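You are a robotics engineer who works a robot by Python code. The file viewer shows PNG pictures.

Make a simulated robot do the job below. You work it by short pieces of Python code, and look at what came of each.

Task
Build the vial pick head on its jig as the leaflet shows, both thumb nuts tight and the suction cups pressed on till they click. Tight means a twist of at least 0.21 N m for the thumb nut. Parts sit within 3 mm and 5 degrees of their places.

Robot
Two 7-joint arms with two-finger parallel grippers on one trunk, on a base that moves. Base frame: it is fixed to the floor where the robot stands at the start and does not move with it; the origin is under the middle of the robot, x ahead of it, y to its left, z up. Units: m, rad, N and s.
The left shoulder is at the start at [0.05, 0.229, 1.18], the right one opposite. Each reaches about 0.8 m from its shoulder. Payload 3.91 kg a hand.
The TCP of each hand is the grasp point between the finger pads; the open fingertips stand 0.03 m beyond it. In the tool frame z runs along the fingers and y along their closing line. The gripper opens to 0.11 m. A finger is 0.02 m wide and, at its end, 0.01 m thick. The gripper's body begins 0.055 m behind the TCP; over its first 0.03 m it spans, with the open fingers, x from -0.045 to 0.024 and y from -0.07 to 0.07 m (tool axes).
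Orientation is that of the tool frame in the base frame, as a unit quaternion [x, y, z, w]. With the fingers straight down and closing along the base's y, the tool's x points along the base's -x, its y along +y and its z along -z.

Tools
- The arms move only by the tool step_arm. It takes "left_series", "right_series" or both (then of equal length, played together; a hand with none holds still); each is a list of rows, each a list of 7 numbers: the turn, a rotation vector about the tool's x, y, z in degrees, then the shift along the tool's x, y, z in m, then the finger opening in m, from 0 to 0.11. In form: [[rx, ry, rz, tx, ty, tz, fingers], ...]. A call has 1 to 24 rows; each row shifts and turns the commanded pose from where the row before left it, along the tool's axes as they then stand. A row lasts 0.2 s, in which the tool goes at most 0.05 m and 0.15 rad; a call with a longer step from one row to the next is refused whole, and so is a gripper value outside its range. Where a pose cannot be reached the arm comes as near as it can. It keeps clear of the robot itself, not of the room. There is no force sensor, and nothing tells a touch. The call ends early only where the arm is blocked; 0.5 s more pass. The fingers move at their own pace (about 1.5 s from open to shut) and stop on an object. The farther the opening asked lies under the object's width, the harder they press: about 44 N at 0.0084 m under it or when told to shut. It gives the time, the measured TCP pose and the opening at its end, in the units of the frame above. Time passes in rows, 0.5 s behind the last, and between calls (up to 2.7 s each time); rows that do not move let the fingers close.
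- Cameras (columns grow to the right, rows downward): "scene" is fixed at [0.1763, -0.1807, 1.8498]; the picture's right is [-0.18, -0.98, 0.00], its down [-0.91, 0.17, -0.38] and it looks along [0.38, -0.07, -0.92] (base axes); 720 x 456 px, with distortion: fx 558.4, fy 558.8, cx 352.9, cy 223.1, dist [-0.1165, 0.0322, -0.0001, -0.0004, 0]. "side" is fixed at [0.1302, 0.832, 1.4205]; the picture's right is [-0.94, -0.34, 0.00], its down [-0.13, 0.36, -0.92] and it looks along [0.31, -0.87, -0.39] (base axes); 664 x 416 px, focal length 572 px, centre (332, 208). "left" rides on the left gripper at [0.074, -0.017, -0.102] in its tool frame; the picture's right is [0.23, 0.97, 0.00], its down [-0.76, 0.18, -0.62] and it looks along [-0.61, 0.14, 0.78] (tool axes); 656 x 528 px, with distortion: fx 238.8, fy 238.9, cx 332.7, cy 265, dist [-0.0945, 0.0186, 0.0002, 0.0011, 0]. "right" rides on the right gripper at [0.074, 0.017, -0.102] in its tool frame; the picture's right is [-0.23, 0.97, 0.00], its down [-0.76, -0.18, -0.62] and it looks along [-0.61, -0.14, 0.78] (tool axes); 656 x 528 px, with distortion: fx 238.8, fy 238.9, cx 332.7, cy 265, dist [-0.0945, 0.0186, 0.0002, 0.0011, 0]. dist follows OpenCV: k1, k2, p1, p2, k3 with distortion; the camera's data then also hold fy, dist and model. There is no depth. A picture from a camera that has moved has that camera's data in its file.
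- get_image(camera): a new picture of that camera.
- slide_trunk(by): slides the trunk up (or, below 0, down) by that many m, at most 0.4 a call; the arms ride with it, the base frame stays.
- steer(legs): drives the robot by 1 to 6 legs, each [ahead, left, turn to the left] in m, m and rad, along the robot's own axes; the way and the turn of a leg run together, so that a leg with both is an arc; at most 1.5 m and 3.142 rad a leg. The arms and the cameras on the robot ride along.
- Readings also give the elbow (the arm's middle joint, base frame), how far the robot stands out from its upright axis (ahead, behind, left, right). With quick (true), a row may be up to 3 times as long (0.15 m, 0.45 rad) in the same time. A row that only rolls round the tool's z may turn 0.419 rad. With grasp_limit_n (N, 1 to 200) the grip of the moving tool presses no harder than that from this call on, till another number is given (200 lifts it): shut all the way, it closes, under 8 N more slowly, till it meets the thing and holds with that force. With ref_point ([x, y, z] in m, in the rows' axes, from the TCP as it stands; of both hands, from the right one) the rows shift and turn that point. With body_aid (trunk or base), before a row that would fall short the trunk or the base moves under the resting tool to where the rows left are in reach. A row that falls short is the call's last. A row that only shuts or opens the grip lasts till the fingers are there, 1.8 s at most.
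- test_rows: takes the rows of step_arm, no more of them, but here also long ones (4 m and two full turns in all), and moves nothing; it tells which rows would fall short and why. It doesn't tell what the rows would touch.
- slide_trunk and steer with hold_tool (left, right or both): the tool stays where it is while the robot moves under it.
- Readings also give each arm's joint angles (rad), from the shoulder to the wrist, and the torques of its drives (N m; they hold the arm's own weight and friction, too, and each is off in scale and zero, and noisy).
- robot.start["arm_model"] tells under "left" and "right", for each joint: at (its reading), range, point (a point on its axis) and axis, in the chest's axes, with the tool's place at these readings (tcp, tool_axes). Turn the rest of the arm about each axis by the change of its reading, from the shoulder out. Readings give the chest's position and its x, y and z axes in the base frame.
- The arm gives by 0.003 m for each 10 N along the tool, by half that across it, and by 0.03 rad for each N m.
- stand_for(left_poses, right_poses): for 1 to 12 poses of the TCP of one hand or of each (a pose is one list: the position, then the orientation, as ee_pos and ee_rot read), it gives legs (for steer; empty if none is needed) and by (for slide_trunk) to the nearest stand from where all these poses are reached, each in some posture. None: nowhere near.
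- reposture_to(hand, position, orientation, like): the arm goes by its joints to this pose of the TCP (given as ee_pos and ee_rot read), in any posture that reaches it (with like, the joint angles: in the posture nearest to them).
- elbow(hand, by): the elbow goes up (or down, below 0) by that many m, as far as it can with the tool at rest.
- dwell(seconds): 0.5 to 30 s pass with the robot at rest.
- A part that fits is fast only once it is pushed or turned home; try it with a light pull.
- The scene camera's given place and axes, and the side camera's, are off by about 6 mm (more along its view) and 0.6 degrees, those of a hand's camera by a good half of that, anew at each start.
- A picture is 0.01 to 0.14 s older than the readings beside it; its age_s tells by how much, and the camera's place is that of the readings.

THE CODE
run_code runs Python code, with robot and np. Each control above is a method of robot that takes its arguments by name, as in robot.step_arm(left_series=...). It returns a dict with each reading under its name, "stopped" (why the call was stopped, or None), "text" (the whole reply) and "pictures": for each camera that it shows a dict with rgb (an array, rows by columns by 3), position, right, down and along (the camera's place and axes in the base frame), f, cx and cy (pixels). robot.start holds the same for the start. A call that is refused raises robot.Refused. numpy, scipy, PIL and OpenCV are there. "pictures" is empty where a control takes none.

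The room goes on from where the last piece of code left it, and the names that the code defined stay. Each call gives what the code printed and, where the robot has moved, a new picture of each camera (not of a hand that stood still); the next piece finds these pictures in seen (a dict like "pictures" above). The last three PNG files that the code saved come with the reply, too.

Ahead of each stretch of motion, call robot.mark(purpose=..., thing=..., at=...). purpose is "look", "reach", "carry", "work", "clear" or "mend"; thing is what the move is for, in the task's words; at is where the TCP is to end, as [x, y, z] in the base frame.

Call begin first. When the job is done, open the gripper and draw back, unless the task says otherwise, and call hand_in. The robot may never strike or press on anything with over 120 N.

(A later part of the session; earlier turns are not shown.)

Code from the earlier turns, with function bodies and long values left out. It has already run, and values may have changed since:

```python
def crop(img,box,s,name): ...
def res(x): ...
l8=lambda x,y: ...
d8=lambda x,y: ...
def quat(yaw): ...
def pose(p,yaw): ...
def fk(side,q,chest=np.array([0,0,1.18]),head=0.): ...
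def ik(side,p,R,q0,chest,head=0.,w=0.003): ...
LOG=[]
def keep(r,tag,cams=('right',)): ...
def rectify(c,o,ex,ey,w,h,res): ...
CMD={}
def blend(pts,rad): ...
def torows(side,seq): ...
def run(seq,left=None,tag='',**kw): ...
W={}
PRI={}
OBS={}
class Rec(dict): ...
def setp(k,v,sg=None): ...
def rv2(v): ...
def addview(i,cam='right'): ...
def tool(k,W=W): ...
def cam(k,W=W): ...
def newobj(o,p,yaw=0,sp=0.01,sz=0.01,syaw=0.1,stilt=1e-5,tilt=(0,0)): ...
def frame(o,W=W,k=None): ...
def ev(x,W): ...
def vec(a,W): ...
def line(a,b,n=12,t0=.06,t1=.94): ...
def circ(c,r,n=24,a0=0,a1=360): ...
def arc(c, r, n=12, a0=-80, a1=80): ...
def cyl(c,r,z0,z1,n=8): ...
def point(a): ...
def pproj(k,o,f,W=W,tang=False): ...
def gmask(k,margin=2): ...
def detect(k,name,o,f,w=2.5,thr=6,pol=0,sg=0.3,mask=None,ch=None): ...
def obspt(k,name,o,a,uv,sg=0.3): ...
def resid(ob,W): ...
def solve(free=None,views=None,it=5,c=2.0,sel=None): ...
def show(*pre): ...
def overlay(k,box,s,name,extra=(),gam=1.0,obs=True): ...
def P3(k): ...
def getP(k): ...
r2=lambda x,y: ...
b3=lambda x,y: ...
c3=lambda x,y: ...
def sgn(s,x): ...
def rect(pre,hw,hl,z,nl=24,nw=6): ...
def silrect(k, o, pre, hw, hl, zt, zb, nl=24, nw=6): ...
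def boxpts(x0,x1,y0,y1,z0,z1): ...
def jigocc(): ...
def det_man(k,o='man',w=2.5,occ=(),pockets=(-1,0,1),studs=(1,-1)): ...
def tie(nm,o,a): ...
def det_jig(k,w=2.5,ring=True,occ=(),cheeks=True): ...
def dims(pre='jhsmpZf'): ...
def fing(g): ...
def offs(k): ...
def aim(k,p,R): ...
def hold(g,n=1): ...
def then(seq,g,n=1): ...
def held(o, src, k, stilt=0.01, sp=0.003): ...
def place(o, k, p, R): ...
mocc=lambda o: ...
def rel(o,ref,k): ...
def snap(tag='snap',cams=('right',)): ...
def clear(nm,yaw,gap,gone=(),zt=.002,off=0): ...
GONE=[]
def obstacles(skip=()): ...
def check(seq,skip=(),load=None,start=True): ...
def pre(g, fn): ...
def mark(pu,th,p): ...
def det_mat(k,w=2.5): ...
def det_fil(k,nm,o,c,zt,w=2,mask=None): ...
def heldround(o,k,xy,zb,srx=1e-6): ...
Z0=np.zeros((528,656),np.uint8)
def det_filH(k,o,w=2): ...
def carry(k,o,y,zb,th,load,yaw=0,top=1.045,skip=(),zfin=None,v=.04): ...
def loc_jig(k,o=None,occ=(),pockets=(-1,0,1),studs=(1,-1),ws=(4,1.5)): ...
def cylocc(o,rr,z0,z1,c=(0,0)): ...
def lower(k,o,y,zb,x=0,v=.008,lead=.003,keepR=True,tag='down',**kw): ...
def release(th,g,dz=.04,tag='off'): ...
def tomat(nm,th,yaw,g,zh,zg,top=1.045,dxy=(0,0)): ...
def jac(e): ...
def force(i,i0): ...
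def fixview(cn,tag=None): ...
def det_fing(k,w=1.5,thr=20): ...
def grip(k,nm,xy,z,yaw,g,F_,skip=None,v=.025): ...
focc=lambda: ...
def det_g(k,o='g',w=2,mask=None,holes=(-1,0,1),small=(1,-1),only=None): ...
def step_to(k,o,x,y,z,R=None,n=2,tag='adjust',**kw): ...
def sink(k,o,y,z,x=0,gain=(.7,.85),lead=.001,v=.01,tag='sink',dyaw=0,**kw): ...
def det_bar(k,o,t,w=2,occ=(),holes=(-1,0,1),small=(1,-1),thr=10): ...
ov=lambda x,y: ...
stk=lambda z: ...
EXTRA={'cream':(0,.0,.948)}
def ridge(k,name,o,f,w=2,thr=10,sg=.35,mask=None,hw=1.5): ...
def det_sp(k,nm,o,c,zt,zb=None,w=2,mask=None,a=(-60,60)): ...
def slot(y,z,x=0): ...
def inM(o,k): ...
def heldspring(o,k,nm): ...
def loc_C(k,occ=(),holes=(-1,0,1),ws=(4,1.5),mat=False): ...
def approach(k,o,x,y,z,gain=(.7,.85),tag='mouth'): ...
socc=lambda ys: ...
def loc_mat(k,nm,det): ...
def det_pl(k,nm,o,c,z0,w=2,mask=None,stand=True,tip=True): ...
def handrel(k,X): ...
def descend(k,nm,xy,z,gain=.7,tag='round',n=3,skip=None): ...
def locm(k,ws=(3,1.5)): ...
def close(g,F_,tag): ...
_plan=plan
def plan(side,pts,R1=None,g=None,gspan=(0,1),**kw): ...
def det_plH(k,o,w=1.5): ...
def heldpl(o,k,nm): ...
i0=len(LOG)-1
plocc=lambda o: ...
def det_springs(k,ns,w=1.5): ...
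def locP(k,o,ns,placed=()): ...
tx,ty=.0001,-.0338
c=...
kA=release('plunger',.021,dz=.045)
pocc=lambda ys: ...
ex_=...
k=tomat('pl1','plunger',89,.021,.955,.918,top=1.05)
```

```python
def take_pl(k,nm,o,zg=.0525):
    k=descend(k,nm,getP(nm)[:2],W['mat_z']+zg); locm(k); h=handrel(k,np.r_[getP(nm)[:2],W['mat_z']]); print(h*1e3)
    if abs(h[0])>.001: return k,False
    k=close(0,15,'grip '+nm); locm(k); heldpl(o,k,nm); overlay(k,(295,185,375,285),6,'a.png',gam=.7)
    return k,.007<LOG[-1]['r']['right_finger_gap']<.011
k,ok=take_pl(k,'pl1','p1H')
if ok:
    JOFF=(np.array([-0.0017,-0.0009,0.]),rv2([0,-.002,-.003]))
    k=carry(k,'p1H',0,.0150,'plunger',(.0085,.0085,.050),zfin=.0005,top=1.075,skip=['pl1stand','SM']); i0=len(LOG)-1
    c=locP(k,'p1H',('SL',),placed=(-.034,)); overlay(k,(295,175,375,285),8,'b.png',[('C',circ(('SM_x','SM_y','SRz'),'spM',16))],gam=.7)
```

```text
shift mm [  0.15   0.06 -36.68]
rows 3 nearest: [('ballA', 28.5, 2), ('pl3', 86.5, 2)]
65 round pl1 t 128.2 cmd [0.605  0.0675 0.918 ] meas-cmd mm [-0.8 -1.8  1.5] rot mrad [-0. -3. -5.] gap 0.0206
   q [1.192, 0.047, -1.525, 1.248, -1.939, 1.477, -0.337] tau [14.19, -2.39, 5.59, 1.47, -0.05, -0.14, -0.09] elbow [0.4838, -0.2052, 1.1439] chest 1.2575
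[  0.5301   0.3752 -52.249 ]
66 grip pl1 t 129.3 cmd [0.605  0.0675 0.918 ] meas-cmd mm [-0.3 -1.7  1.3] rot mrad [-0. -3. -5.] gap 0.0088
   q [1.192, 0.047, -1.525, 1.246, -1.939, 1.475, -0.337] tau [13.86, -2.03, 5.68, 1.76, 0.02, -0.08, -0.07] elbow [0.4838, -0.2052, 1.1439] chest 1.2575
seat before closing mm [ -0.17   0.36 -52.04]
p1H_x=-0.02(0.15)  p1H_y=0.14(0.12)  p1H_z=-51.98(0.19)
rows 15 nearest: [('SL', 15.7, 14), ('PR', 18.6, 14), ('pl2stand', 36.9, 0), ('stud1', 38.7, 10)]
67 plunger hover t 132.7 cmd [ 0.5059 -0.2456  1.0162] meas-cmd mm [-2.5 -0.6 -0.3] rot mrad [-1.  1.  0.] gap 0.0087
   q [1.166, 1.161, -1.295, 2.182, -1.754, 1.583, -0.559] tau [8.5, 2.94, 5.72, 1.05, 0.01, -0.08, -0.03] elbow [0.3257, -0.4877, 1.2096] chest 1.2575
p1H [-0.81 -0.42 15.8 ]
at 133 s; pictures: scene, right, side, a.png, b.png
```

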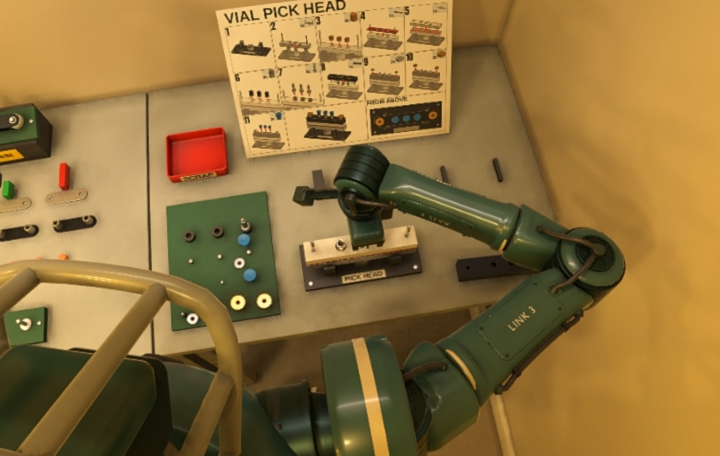

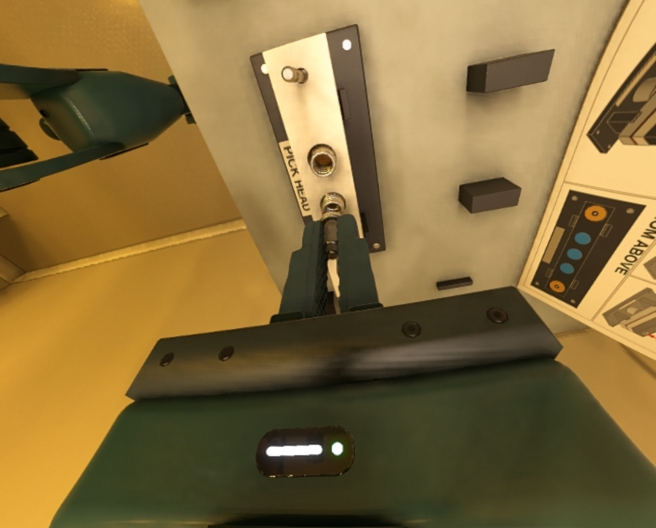

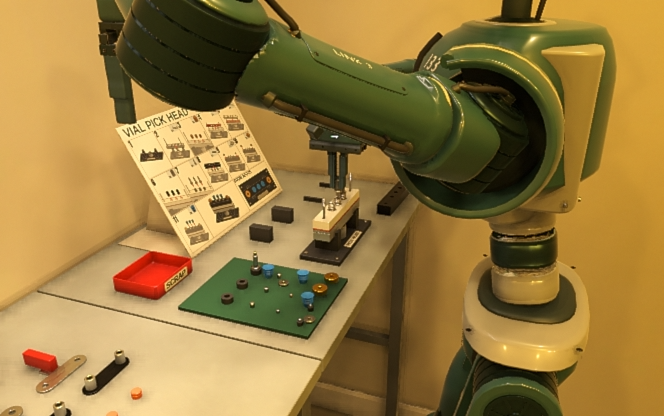

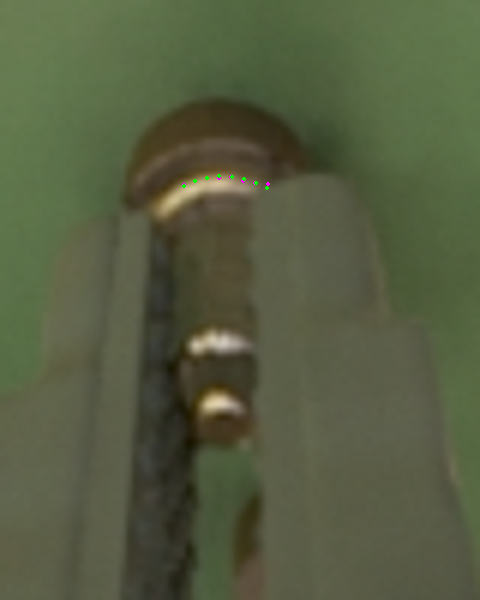

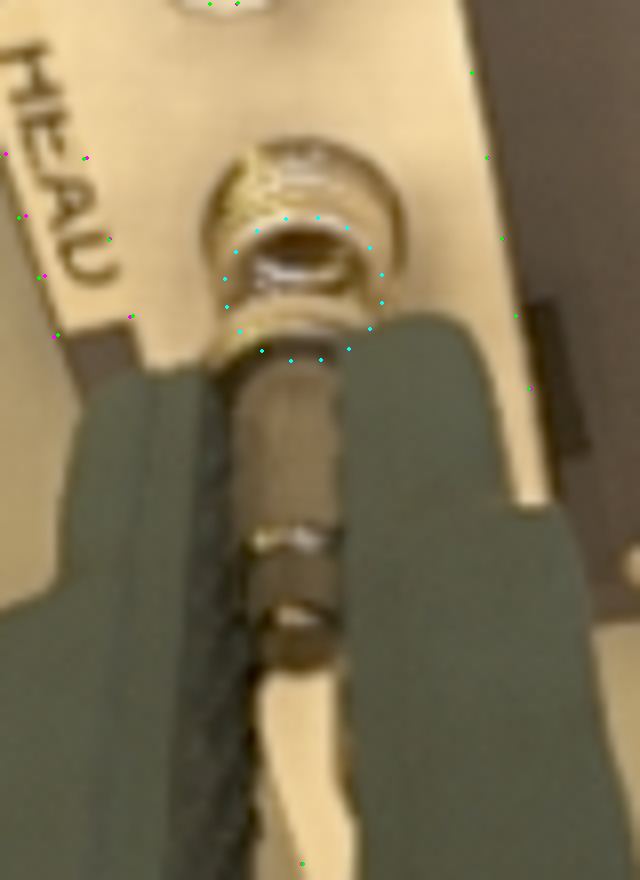

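```python
tx,ty=0,.0001
k=approach(k,'p1H',tx,ty,.0120,gain=(.5,.3)); c=locP(k,'p1H',('SL',),placed=(-.034,))
if np.hypot(c[0]-tx,c[1]-ty)<.0009:
    k=sink(k,'p1H',ty,.0000,x=tx,gain=(.6,.6),lead=.0005,v=.005); c=locP(k,'p1H',('SL',),placed=(-.034,)); force(len(LOG)-1,i0)
overlay(k,(295,175,375,275),7,'a.png',gam=.7)
```

```text
shift mm [ 0.41  0.15 -3.8 ]
68 mouth t 133.5 cmd [ 0.5064 -0.2454  1.0124] meas-cmd mm [-0.8  0.1 -1.5] rot mrad [-1.  1. -1.] gap 0.0087
   q [1.157, 1.155, -1.302, 2.175, -1.766, 1.573, -0.559] tau [9.01, 1.93, 5.82, 0.84, -0.02, 0.03, 0.0] elbow [0.3254, -0.4889, 1.2019] chest 1.2575
p1H [ 0.01  0.34 10.67]
shift mm [  0.01  -0.15 -10.67]
69 sink t 134.8 cmd [ 0.5064 -0.2456  1.0017] meas-cmd mm [-1.7 -0.3 -0.6] rot mrad [-1.  1.  0.] gap 0.0087
   q [1.136, 1.152, -1.312, 2.166, -1.792, 1.552, -0.56] tau [8.17, 3.14, 5.65, 1.02, -0.01, -0.11, -0.06] elbow [0.3283, -0.4889, 1.2033] chest 1.2575
p1H [0.43 0.34 0.59]
force on tool N [-0.2 -0.   0.7] rest [-0.15  0.23  0.08  0.04  0.   -0.01 -0.03] dtau7 -0.03
at 135 s; pictures: scene, right, side, a.png
```

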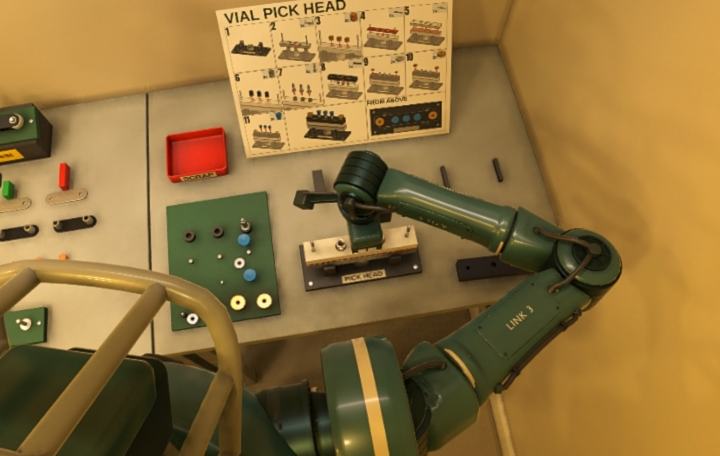

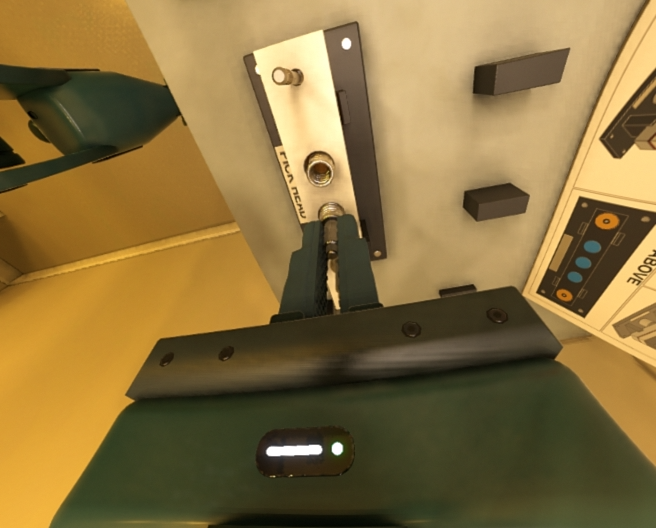

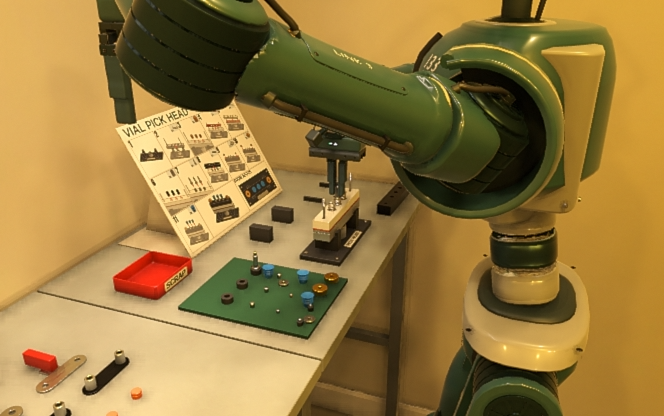

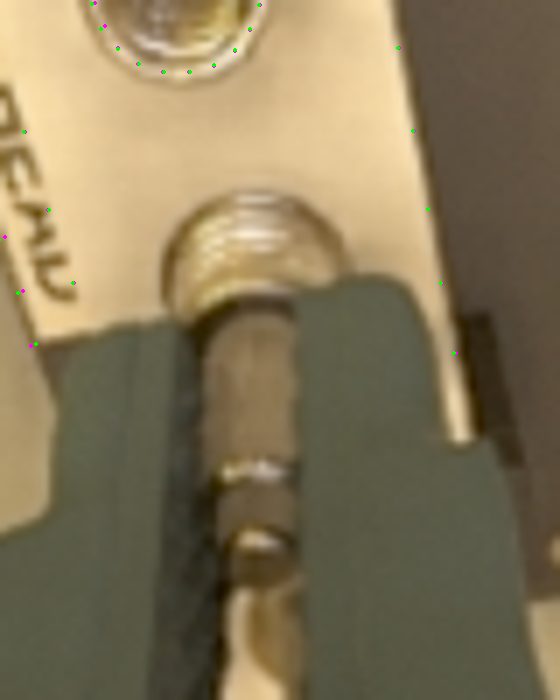

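```python
kA=release('plunger',.021,dz=.045)
EXTRA['PM']=(0,.006,.999)
print(loc_C(kA,occ=pocc([-.034,0])+socc([.034]),holes=())); det_springs(kA,('SL',)); solve([kA+'_'],[kA])
def plx(ns): return sum([[('C',arc((n_+'_x',n_+'_y','PRz+kZ'),'kR',12,-95,95)),('C',circ((n_+'_x',n_+'_y','PRz+nZ-.001'),'nR',10)),('C',arc((n_+'_x',n_+'_y','PRz+.040'),.005,8))] for n_ in ns],[])
overlay(kA,(295,160,385,300),7,'a.png',plx(('PR','PM')),gam=.8)
k=tomat('pl3','plunger',158,.021,.955,.918,top=1.05)
ok=loc_mat(k,'pl3',lambda k,w:det_pl(k,'pl3','world',P3('pl3'),'mat_z',w)); print(solve(['Ppl3_'],sel=lambda kk:kk[1][:3]=='pl3')); show('Ppl3_'); overlay(k,(240,110,420,270),6,'b.png',gam=.8)
```

```text
70 off plunger t 136.1 cmd [ 0.5064 -0.2456  1.0467] meas-cmd mm [-0.4  0.2 -0.1] rot mrad [-1.  1.  0.] gap 0.0208
   q [1.216, 1.159, -1.246, 2.19, -1.684, 1.651, -0.55] tau [8.47, 1.69, 5.35, 0.37, -0.08, 0.0, 0.0] elbow [0.3269, -0.4882, 1.213] chest 1.2575
(135, 0.31)
rows 14 nearest: [('pl3', 13.0, 13), ('PM', 18.4, 0), ('stud1', 23.3, 4), ('PR', 103.3, 0)]
71 over pl3 t 139.4 cmd [ 0.6027 -0.0432  0.9547] meas-cmd mm [-0.8  1.1  0.6] rot mrad [-1. -4. -0.] gap 0.0208
   q [1.237, 0.396, -1.489, 1.585, -1.881, 1.525, -1.571] tau [13.53, -0.82, 6.19, 1.86, -0.02, -0.02, 0.01] elbow [0.4699, -0.3126, 1.1632] chest 1.258
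pl3 points 31 rms px 0.45
(90, 0.43)
Ppl3_x=601.85(0.05)  Ppl3_y=-43.87(0.05)  Ppl3_z=913.20(2.07)
at 139 s; pictures: scene, right, side, a.png, b.png
```

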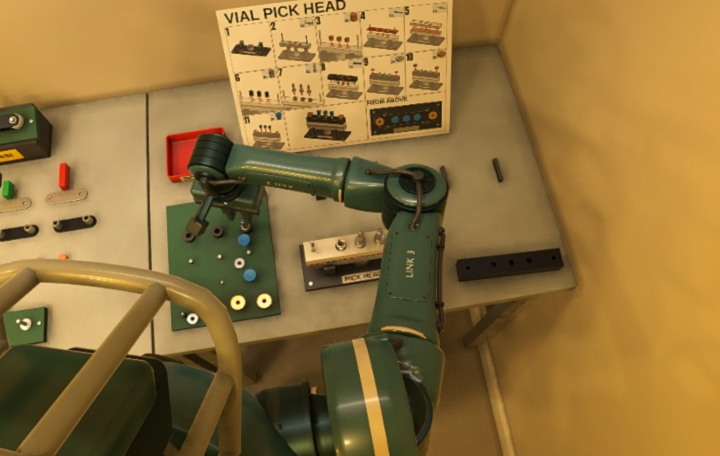

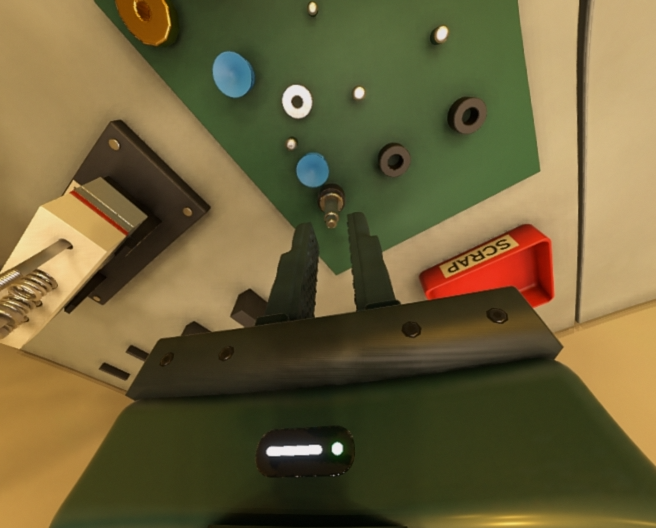

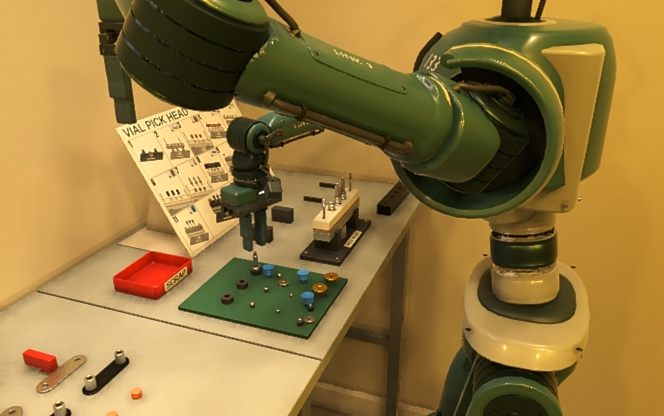

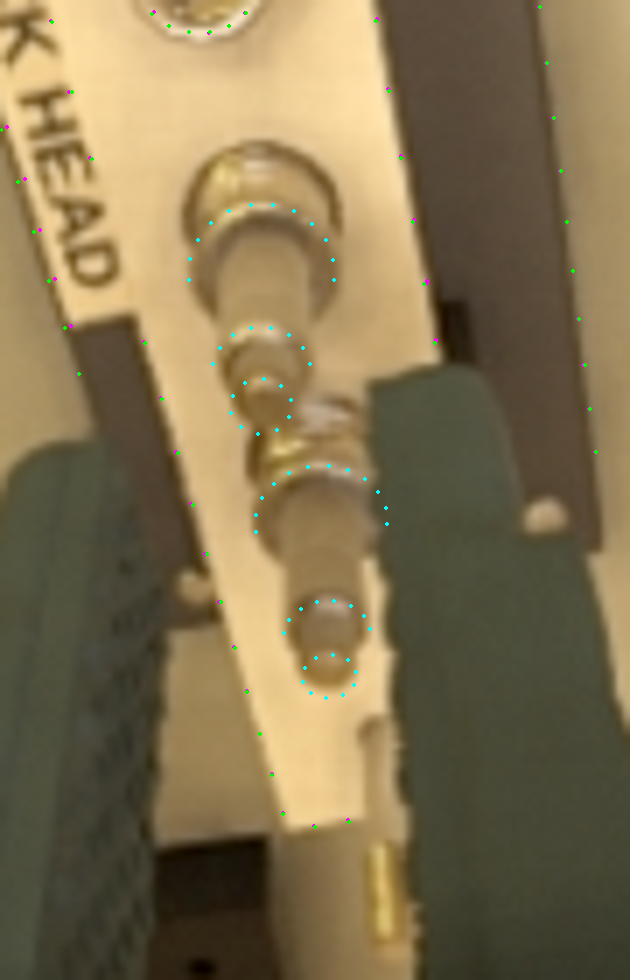

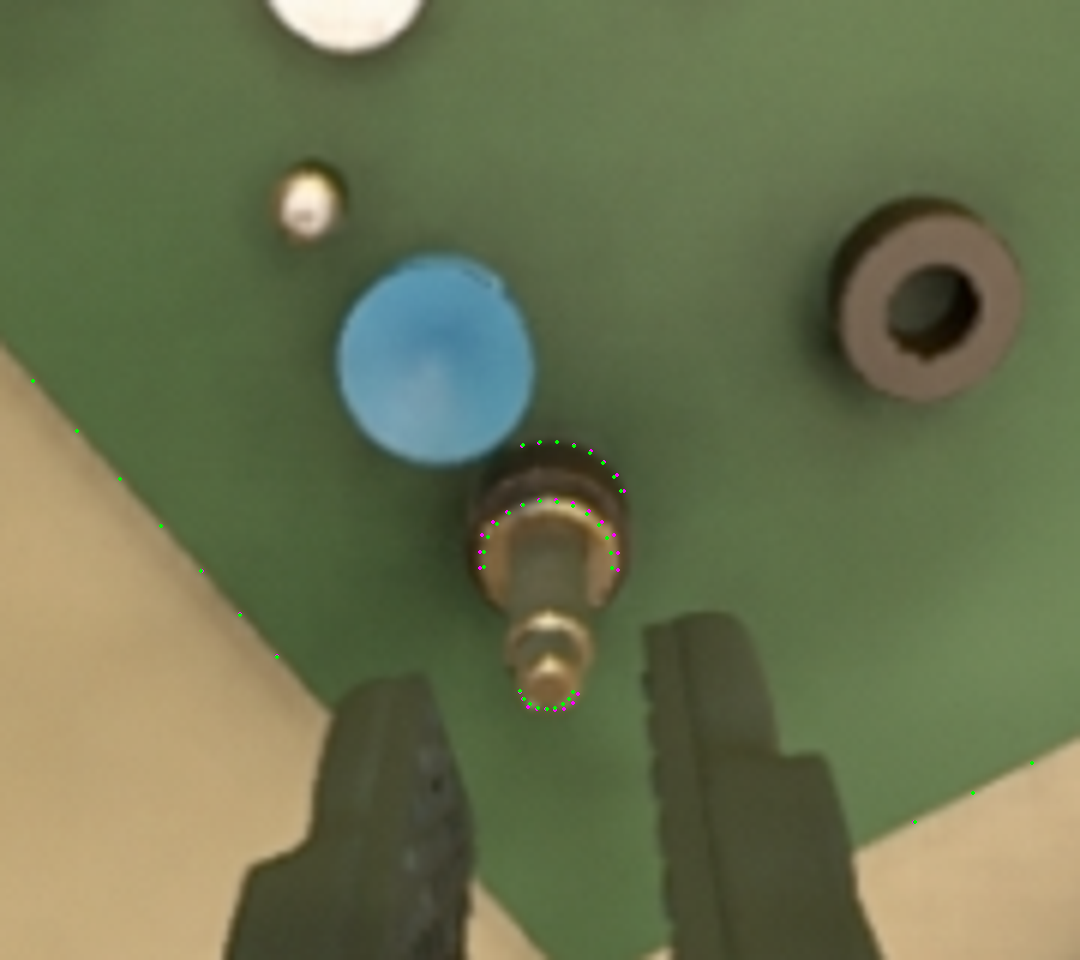

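```python
k,ok=take_pl(k,'pl3','p3H',zg=.0535)
if ok:
    JOFF=(np.array([-0.0019,-0.0006,0.]),rv2([0,-.002,-.003]))
    k=carry(k,'p3H',.0338,.0150,'plunger',(.0085,.0085,.051),zfin=.0005,top=1.085,skip=['pl3stand','SL']); i0=len(LOG)-1
    c=locP(k,'p3H',(),placed=(-.034,0)); overlay(k,(295,175,375,285),8,'b.png',[('C',circ(('SL_x','SL_y','SRz'),'spM',16))],gam=.7)
```

```text
shift mm [  0.3   -0.88 -35.18]
rows 3 nearest: [('cup1', 8.6, 2), ('stud1', 63.5, 1)]
72 round pl3 t 140.4 cmd [ 0.603  -0.0441  0.9195] meas-cmd mm [ 0.4 -0.5  1. ] rot mrad [-1. -4. -0.] gap 0.0208
   q [1.189, 0.387, -1.522, 1.534, -1.923, 1.461, -1.597] tau [12.99, -0.13, 5.92, 2.11, -0.08, -0.1, 0.02] elbow [0.4648, -0.3108, 1.1521] chest 1.258
[  0.9383   1.5933 -53.8763]
73 grip pl3 t 141.6 cmd [ 0.603  -0.0441  0.9195] meas-cmd mm [ 0.4 -0.4  0.7] rot mrad [-1. -4. -0.] gap 0.0085
   q [1.189, 0.387, -1.522, 1.534, -1.925, 1.459, -1.597] tau [13.07, -0.76, 5.87, 1.59, -0.03, 0.0, -0.02] elbow [0.4648, -0.3108, 1.1521] chest 1.258
seat before closing mm [  0.66   1.49 -53.64]
p3H_x=0.26(0.13)  p3H_y=1.47(0.12)  p3H_z=-53.66(0.19)
rows 15 nearest: [('cup1', 8.3, 0), ('SM', 16.3, 14), ('PM', 16.9, 13), ('stud1', 43.4, 11)]
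74 plunger hover t 145.0 cmd [ 0.5064 -0.2132  1.0179] meas-cmd mm [-1.8 -0.7 -1.1] rot mrad [ 2. -5. -1.] gap 0.0084
   q [1.166, 1.058, -1.295, 2.183, -1.778, 1.616, -0.457] tau [8.6, 2.36, 5.52, 0.99, -0.1, -0.13, -0.07] elbow [0.3517, -0.4725, 1.1956] chest 1.2583
p3H [ 0.88 33.85 13.8 ]
at 145 s; pictures: scene, right, side, a.png, b.png
```

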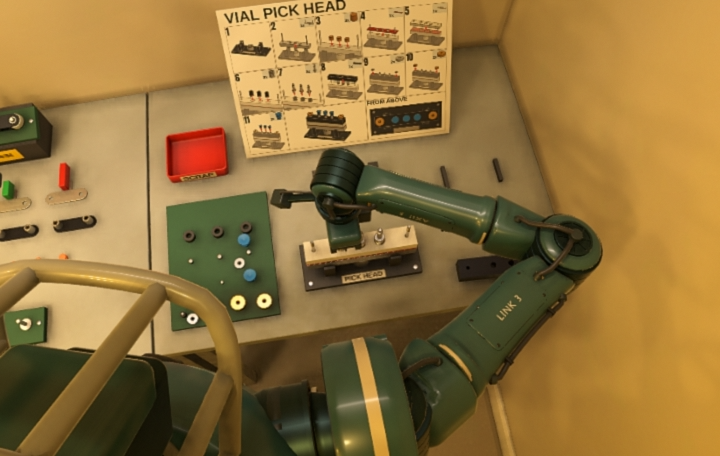

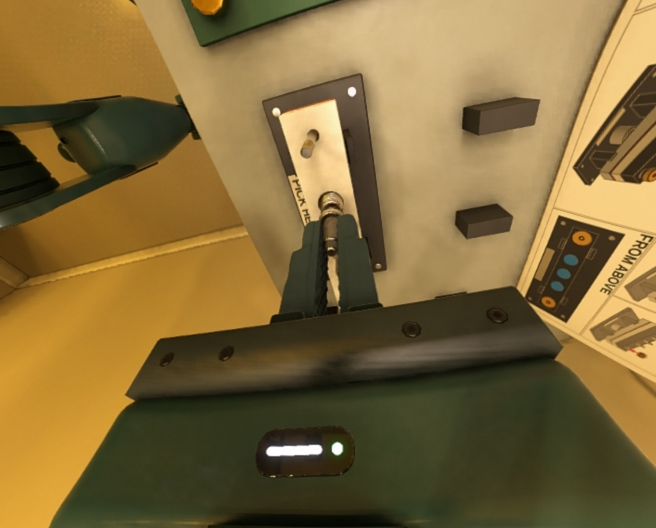

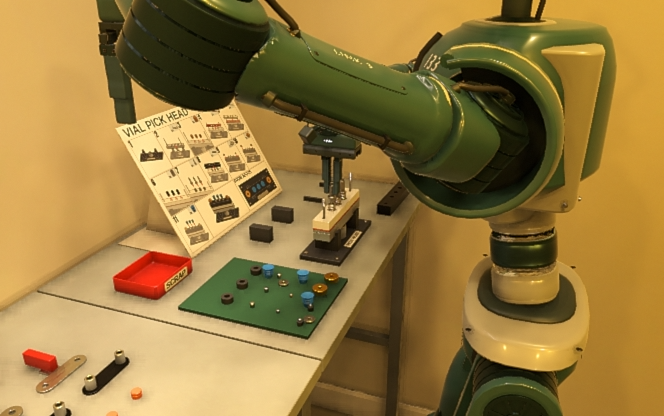

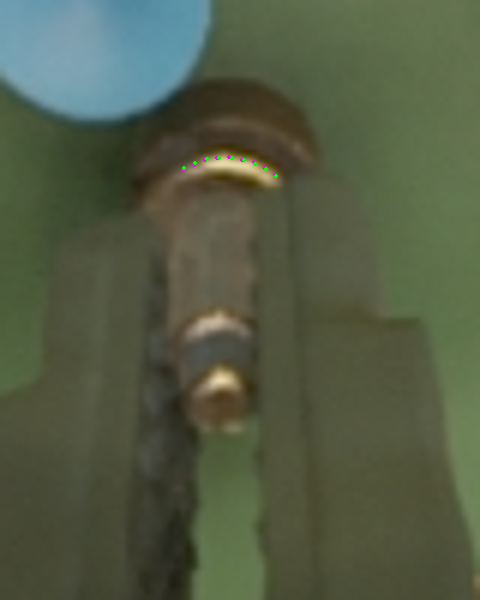

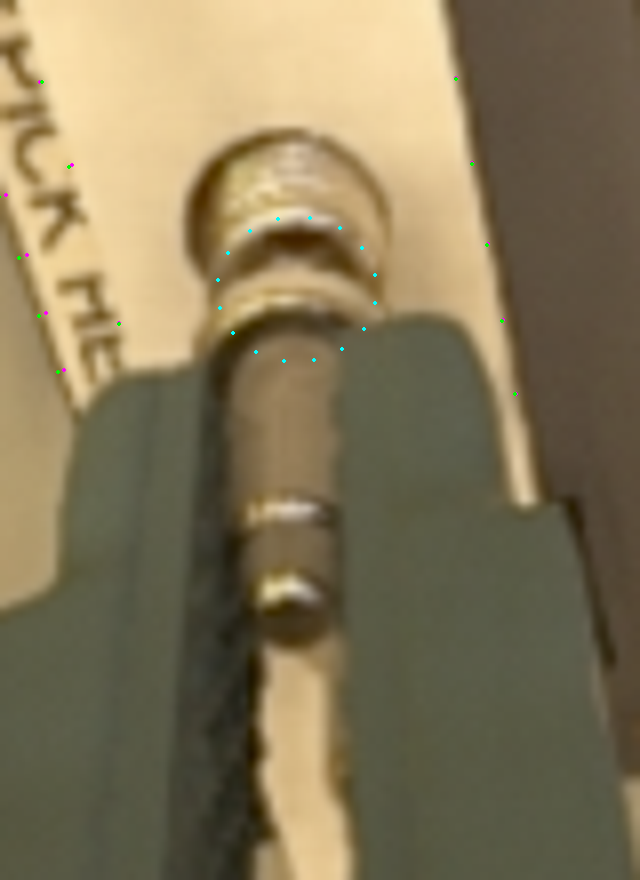

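```python
k=sink(k,'p3H',.0337,.0000,x=.0003,gain=(.8,.8),lead=.0005,v=.005); c=locP(k,'p3H',(),placed=(-.034,0)); force(len(LOG)-1,i0)
overlay(k,(295,175,375,275),7,'a.png',gam=.7)
```

```text
shift mm [ -0.44  -0.12 -13.8 ]
75 sink t 146.4 cmd [ 0.5059 -0.2133  1.0041] meas-cmd mm [-0.3 -1.9 -1.3] rot mrad [ 2. -5. -1.] gap 0.0084
   q [1.138, 1.056, -1.312, 2.176, -1.813, 1.588, -0.461] tau [8.91, 2.26, 5.55, 1.14, -0.06, -0.1, -0.06] elbow [0.3484, -0.4724, 1.1913] chest 1.2582
p3H [ 0.17 32.78 -0.18]
force on tool N [ 0.3  0.  -0.7] rest [ 0.15 -0.11 -0.11  0.04 -0.    0.    0.01] dtau7 0.01
at 146 s; pictures: scene, right, side, a.png
```

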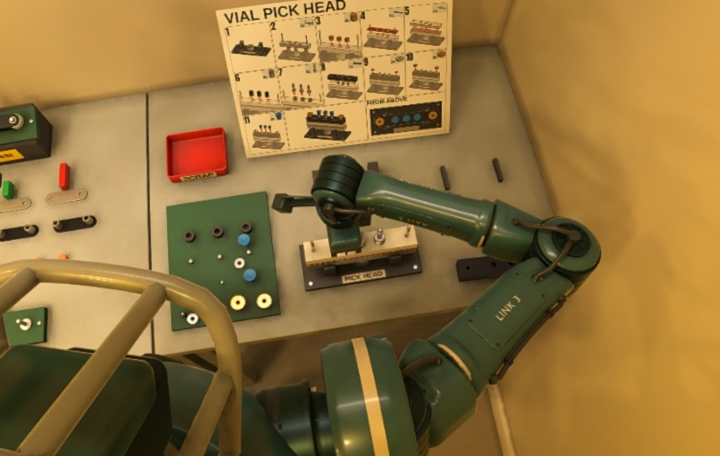

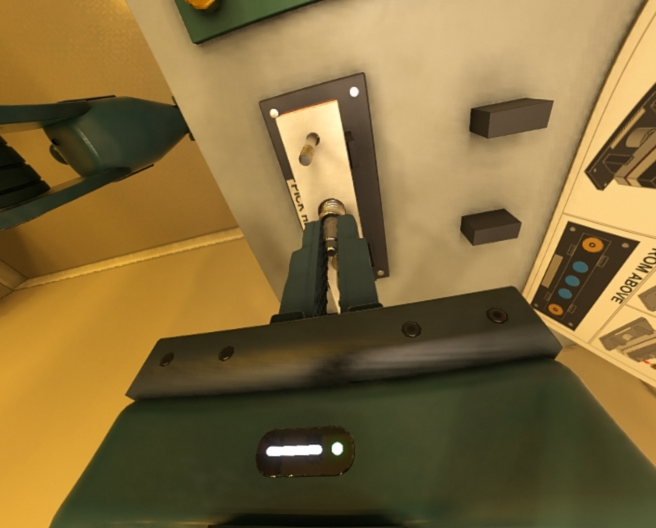

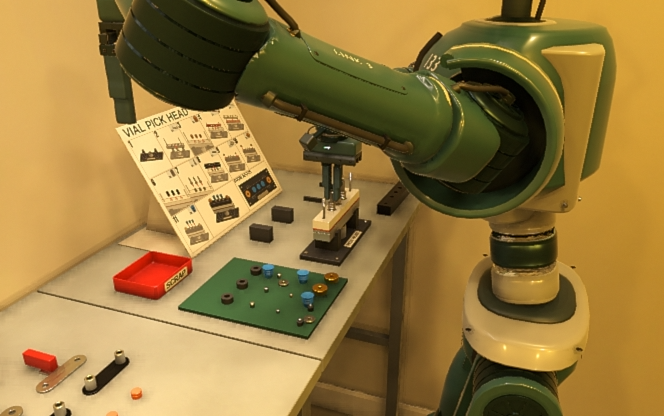

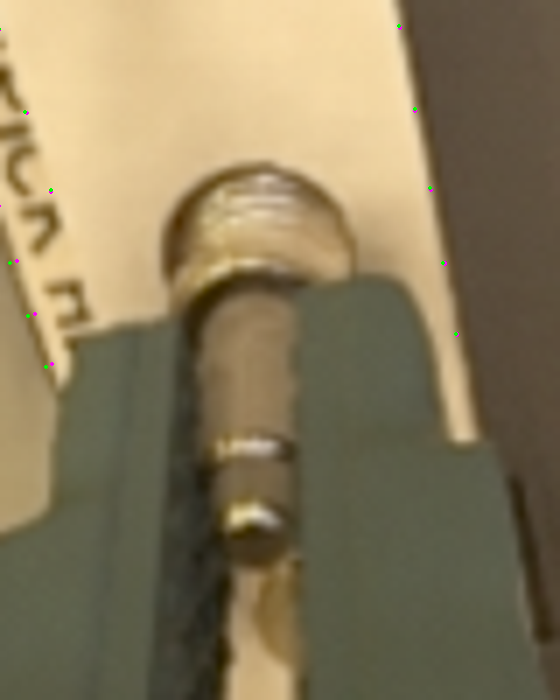

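```python
_,Rm=slot(0,0)
run(plan('right',[CMD['right'][0]+Rm@[0,.0009,0]],n=1),tag='centre'); k=addview(len(LOG)-1); c=locP(k,'p3H',(),placed=(-.034,0)); force(len(LOG)-1,i0)
```

```text
76 centre t 146.9 cmd [ 0.5059 -0.2124  1.0041] meas-cmd mm [-1.6 -1.8 -0.8] rot mrad [ 2. -5. -1.] gap 0.0084
   q [1.138, 1.052, -1.312, 2.176, -1.813, 1.588, -0.459] tau [9.34, 1.75, 5.56, 1.03, -0.08, -0.01, 0.03] elbow [0.3509, -0.4703, 1.194] chest 1.2582
p3H [ 0.22 34.43 -0.22]
force on tool N [ 0.4  0.4 -1.4] rest [ 0.4  -0.75 -0.24 -0.07 -0.01  0.03  0.1 ] dtau7 0.1
at 147 s; pictures: scene, side
```

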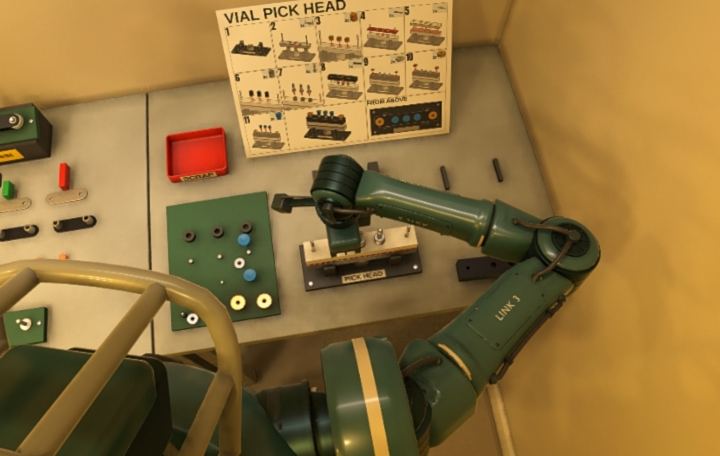

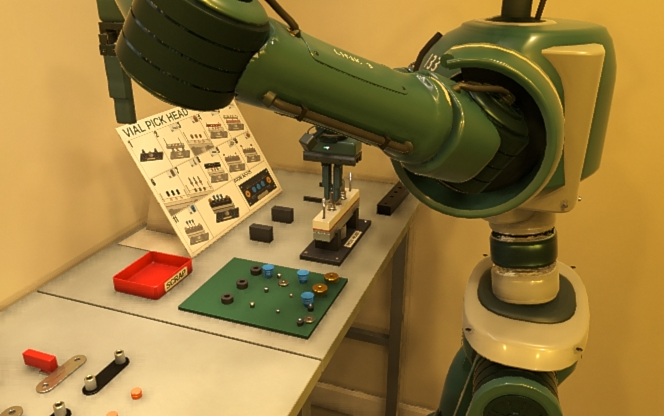

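```python
p0=CMD['right'][0]; tgt=np.array([.494,-.315,1.052]); EXTRA['PL']=(.034,.005,.999); EXTRA.pop('SL')
seq=pre(.021,lambda:plan('right',[np.r_[p0[:2],1.054],tgt],g=.052,gspan=(.5,1),rad=.018,v=.03)); check(seq[1:],skip=['PL'])
mark('clear','plunger',tgt); run(seq,tag='over plungers'); kA=addview(len(LOG)-1)
print(loc_C(kA,occ=pocc([-.034,0,.034]),holes=()))
overlay(kA,(280,60,390,240),8,'a.png',plx(('PR','PM','PL')),gam=.9)
```

```text
rows 8 nearest: [('PM', 18.3, 2), ('PR', 27.1, 5), ('stud-1', 32.5, 7)]
77 over plungers t 149.3 cmd [ 0.494 -0.315  1.052] meas-cmd mm [-1.4 -1.5  0.1] rot mrad [ 4. -6. -4.] gap 0.0523
   q [1.168, 1.388, -1.194, 2.182, -1.644, 1.592, -0.771] tau [7.2, 2.86, 5.83, 0.32, 0.01, 0.03, -0.01] elbow [0.262, -0.5125, 1.2353] chest 1.2582
(101, 0.173)
at 149 s; pictures: scene, right, side, a.png
```

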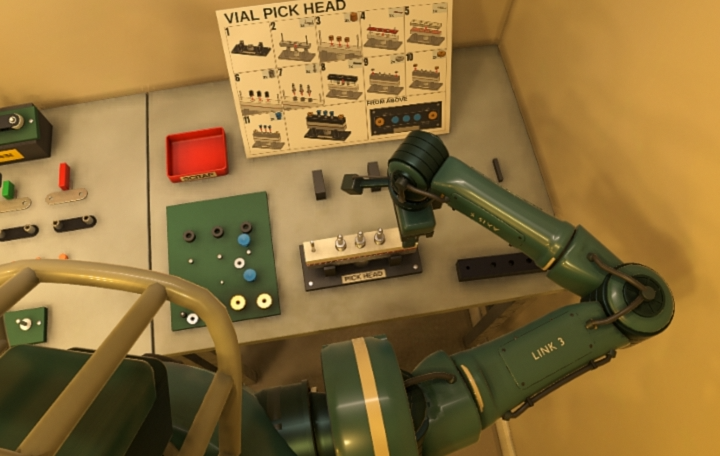

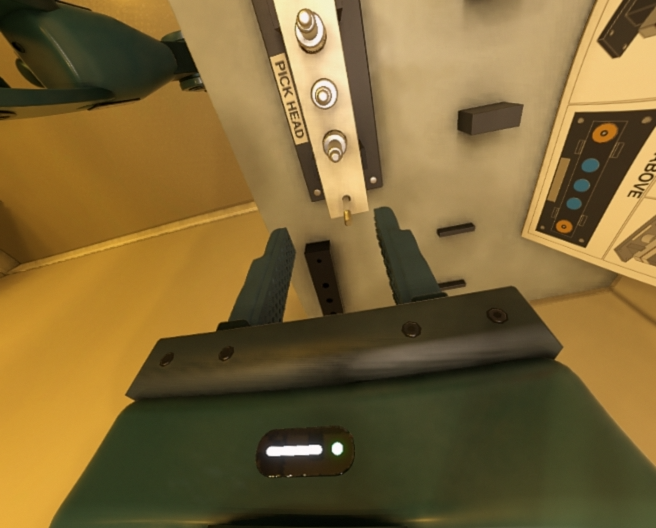

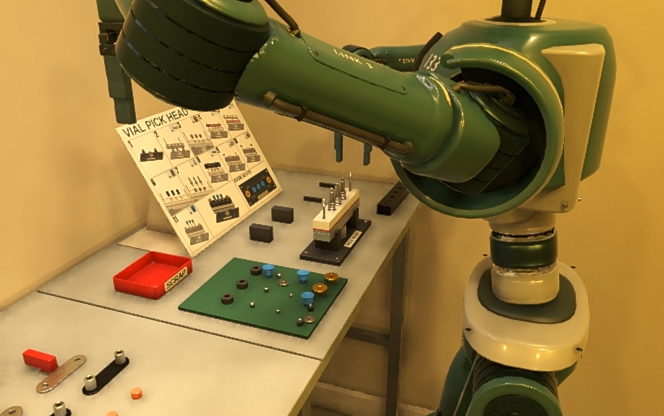

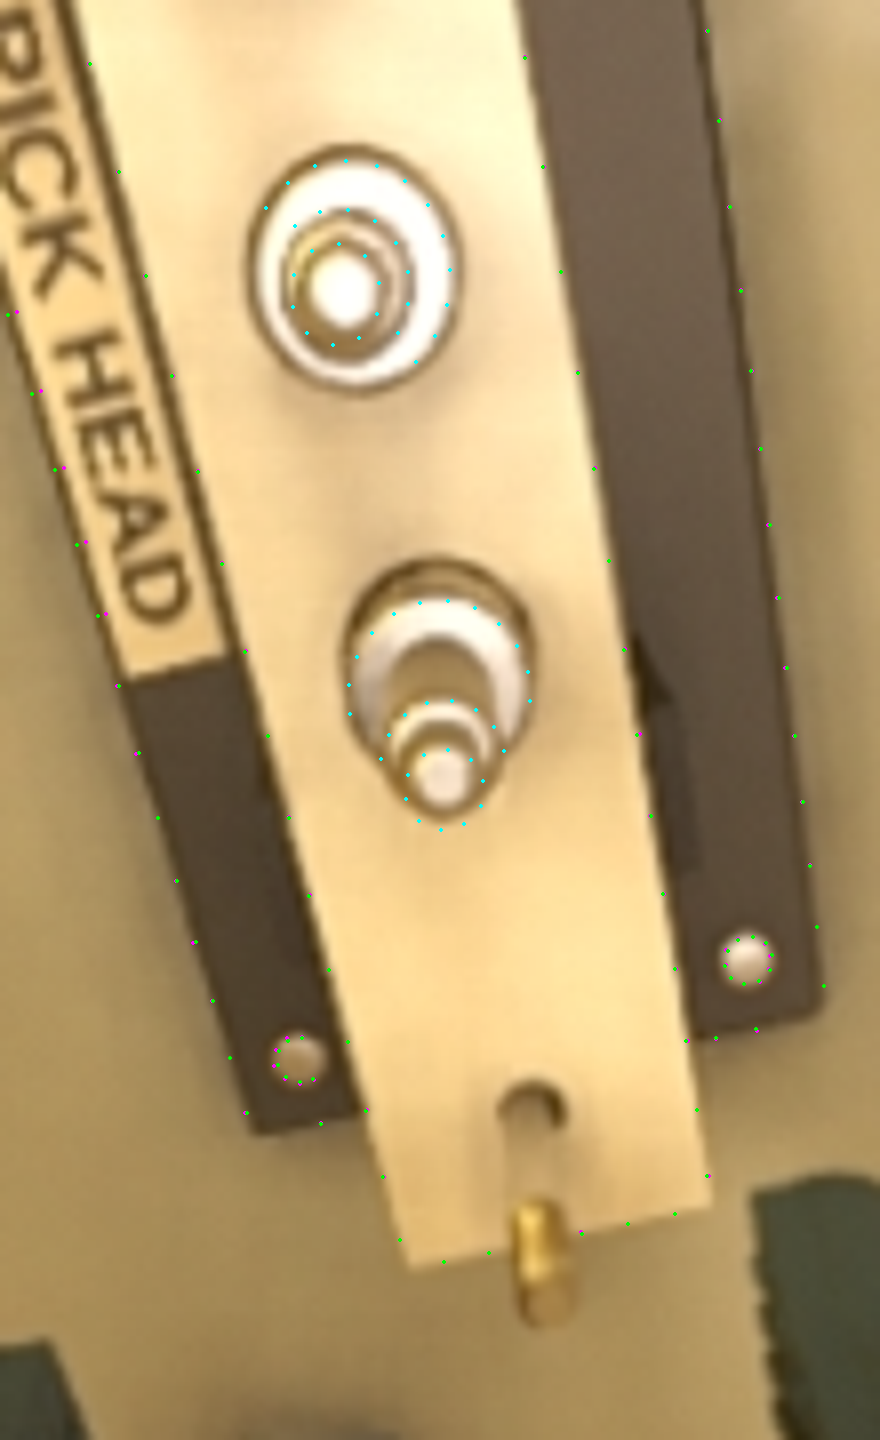

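```python
import inspect
import os,glob
print(sorted(glob.glob('*.png'),key=os.path.getmtime)[:200])
print(os.getcwd())
r=robot.get_image(camera='scene'); im=r['pictures']['scene']['rgb']
crop(im,(200,60,720,400),2.5,'s.png')
r=robot.get_image(camera='right'); im=r['pictures']['right']['rgb']
crop(im,(0,0,656,528),2,'r.png')
```

```text
['c.png', 'b.png', 'a.png']
/workdir/runs/start0
at 149 s; pictures: s.png, r.png
```

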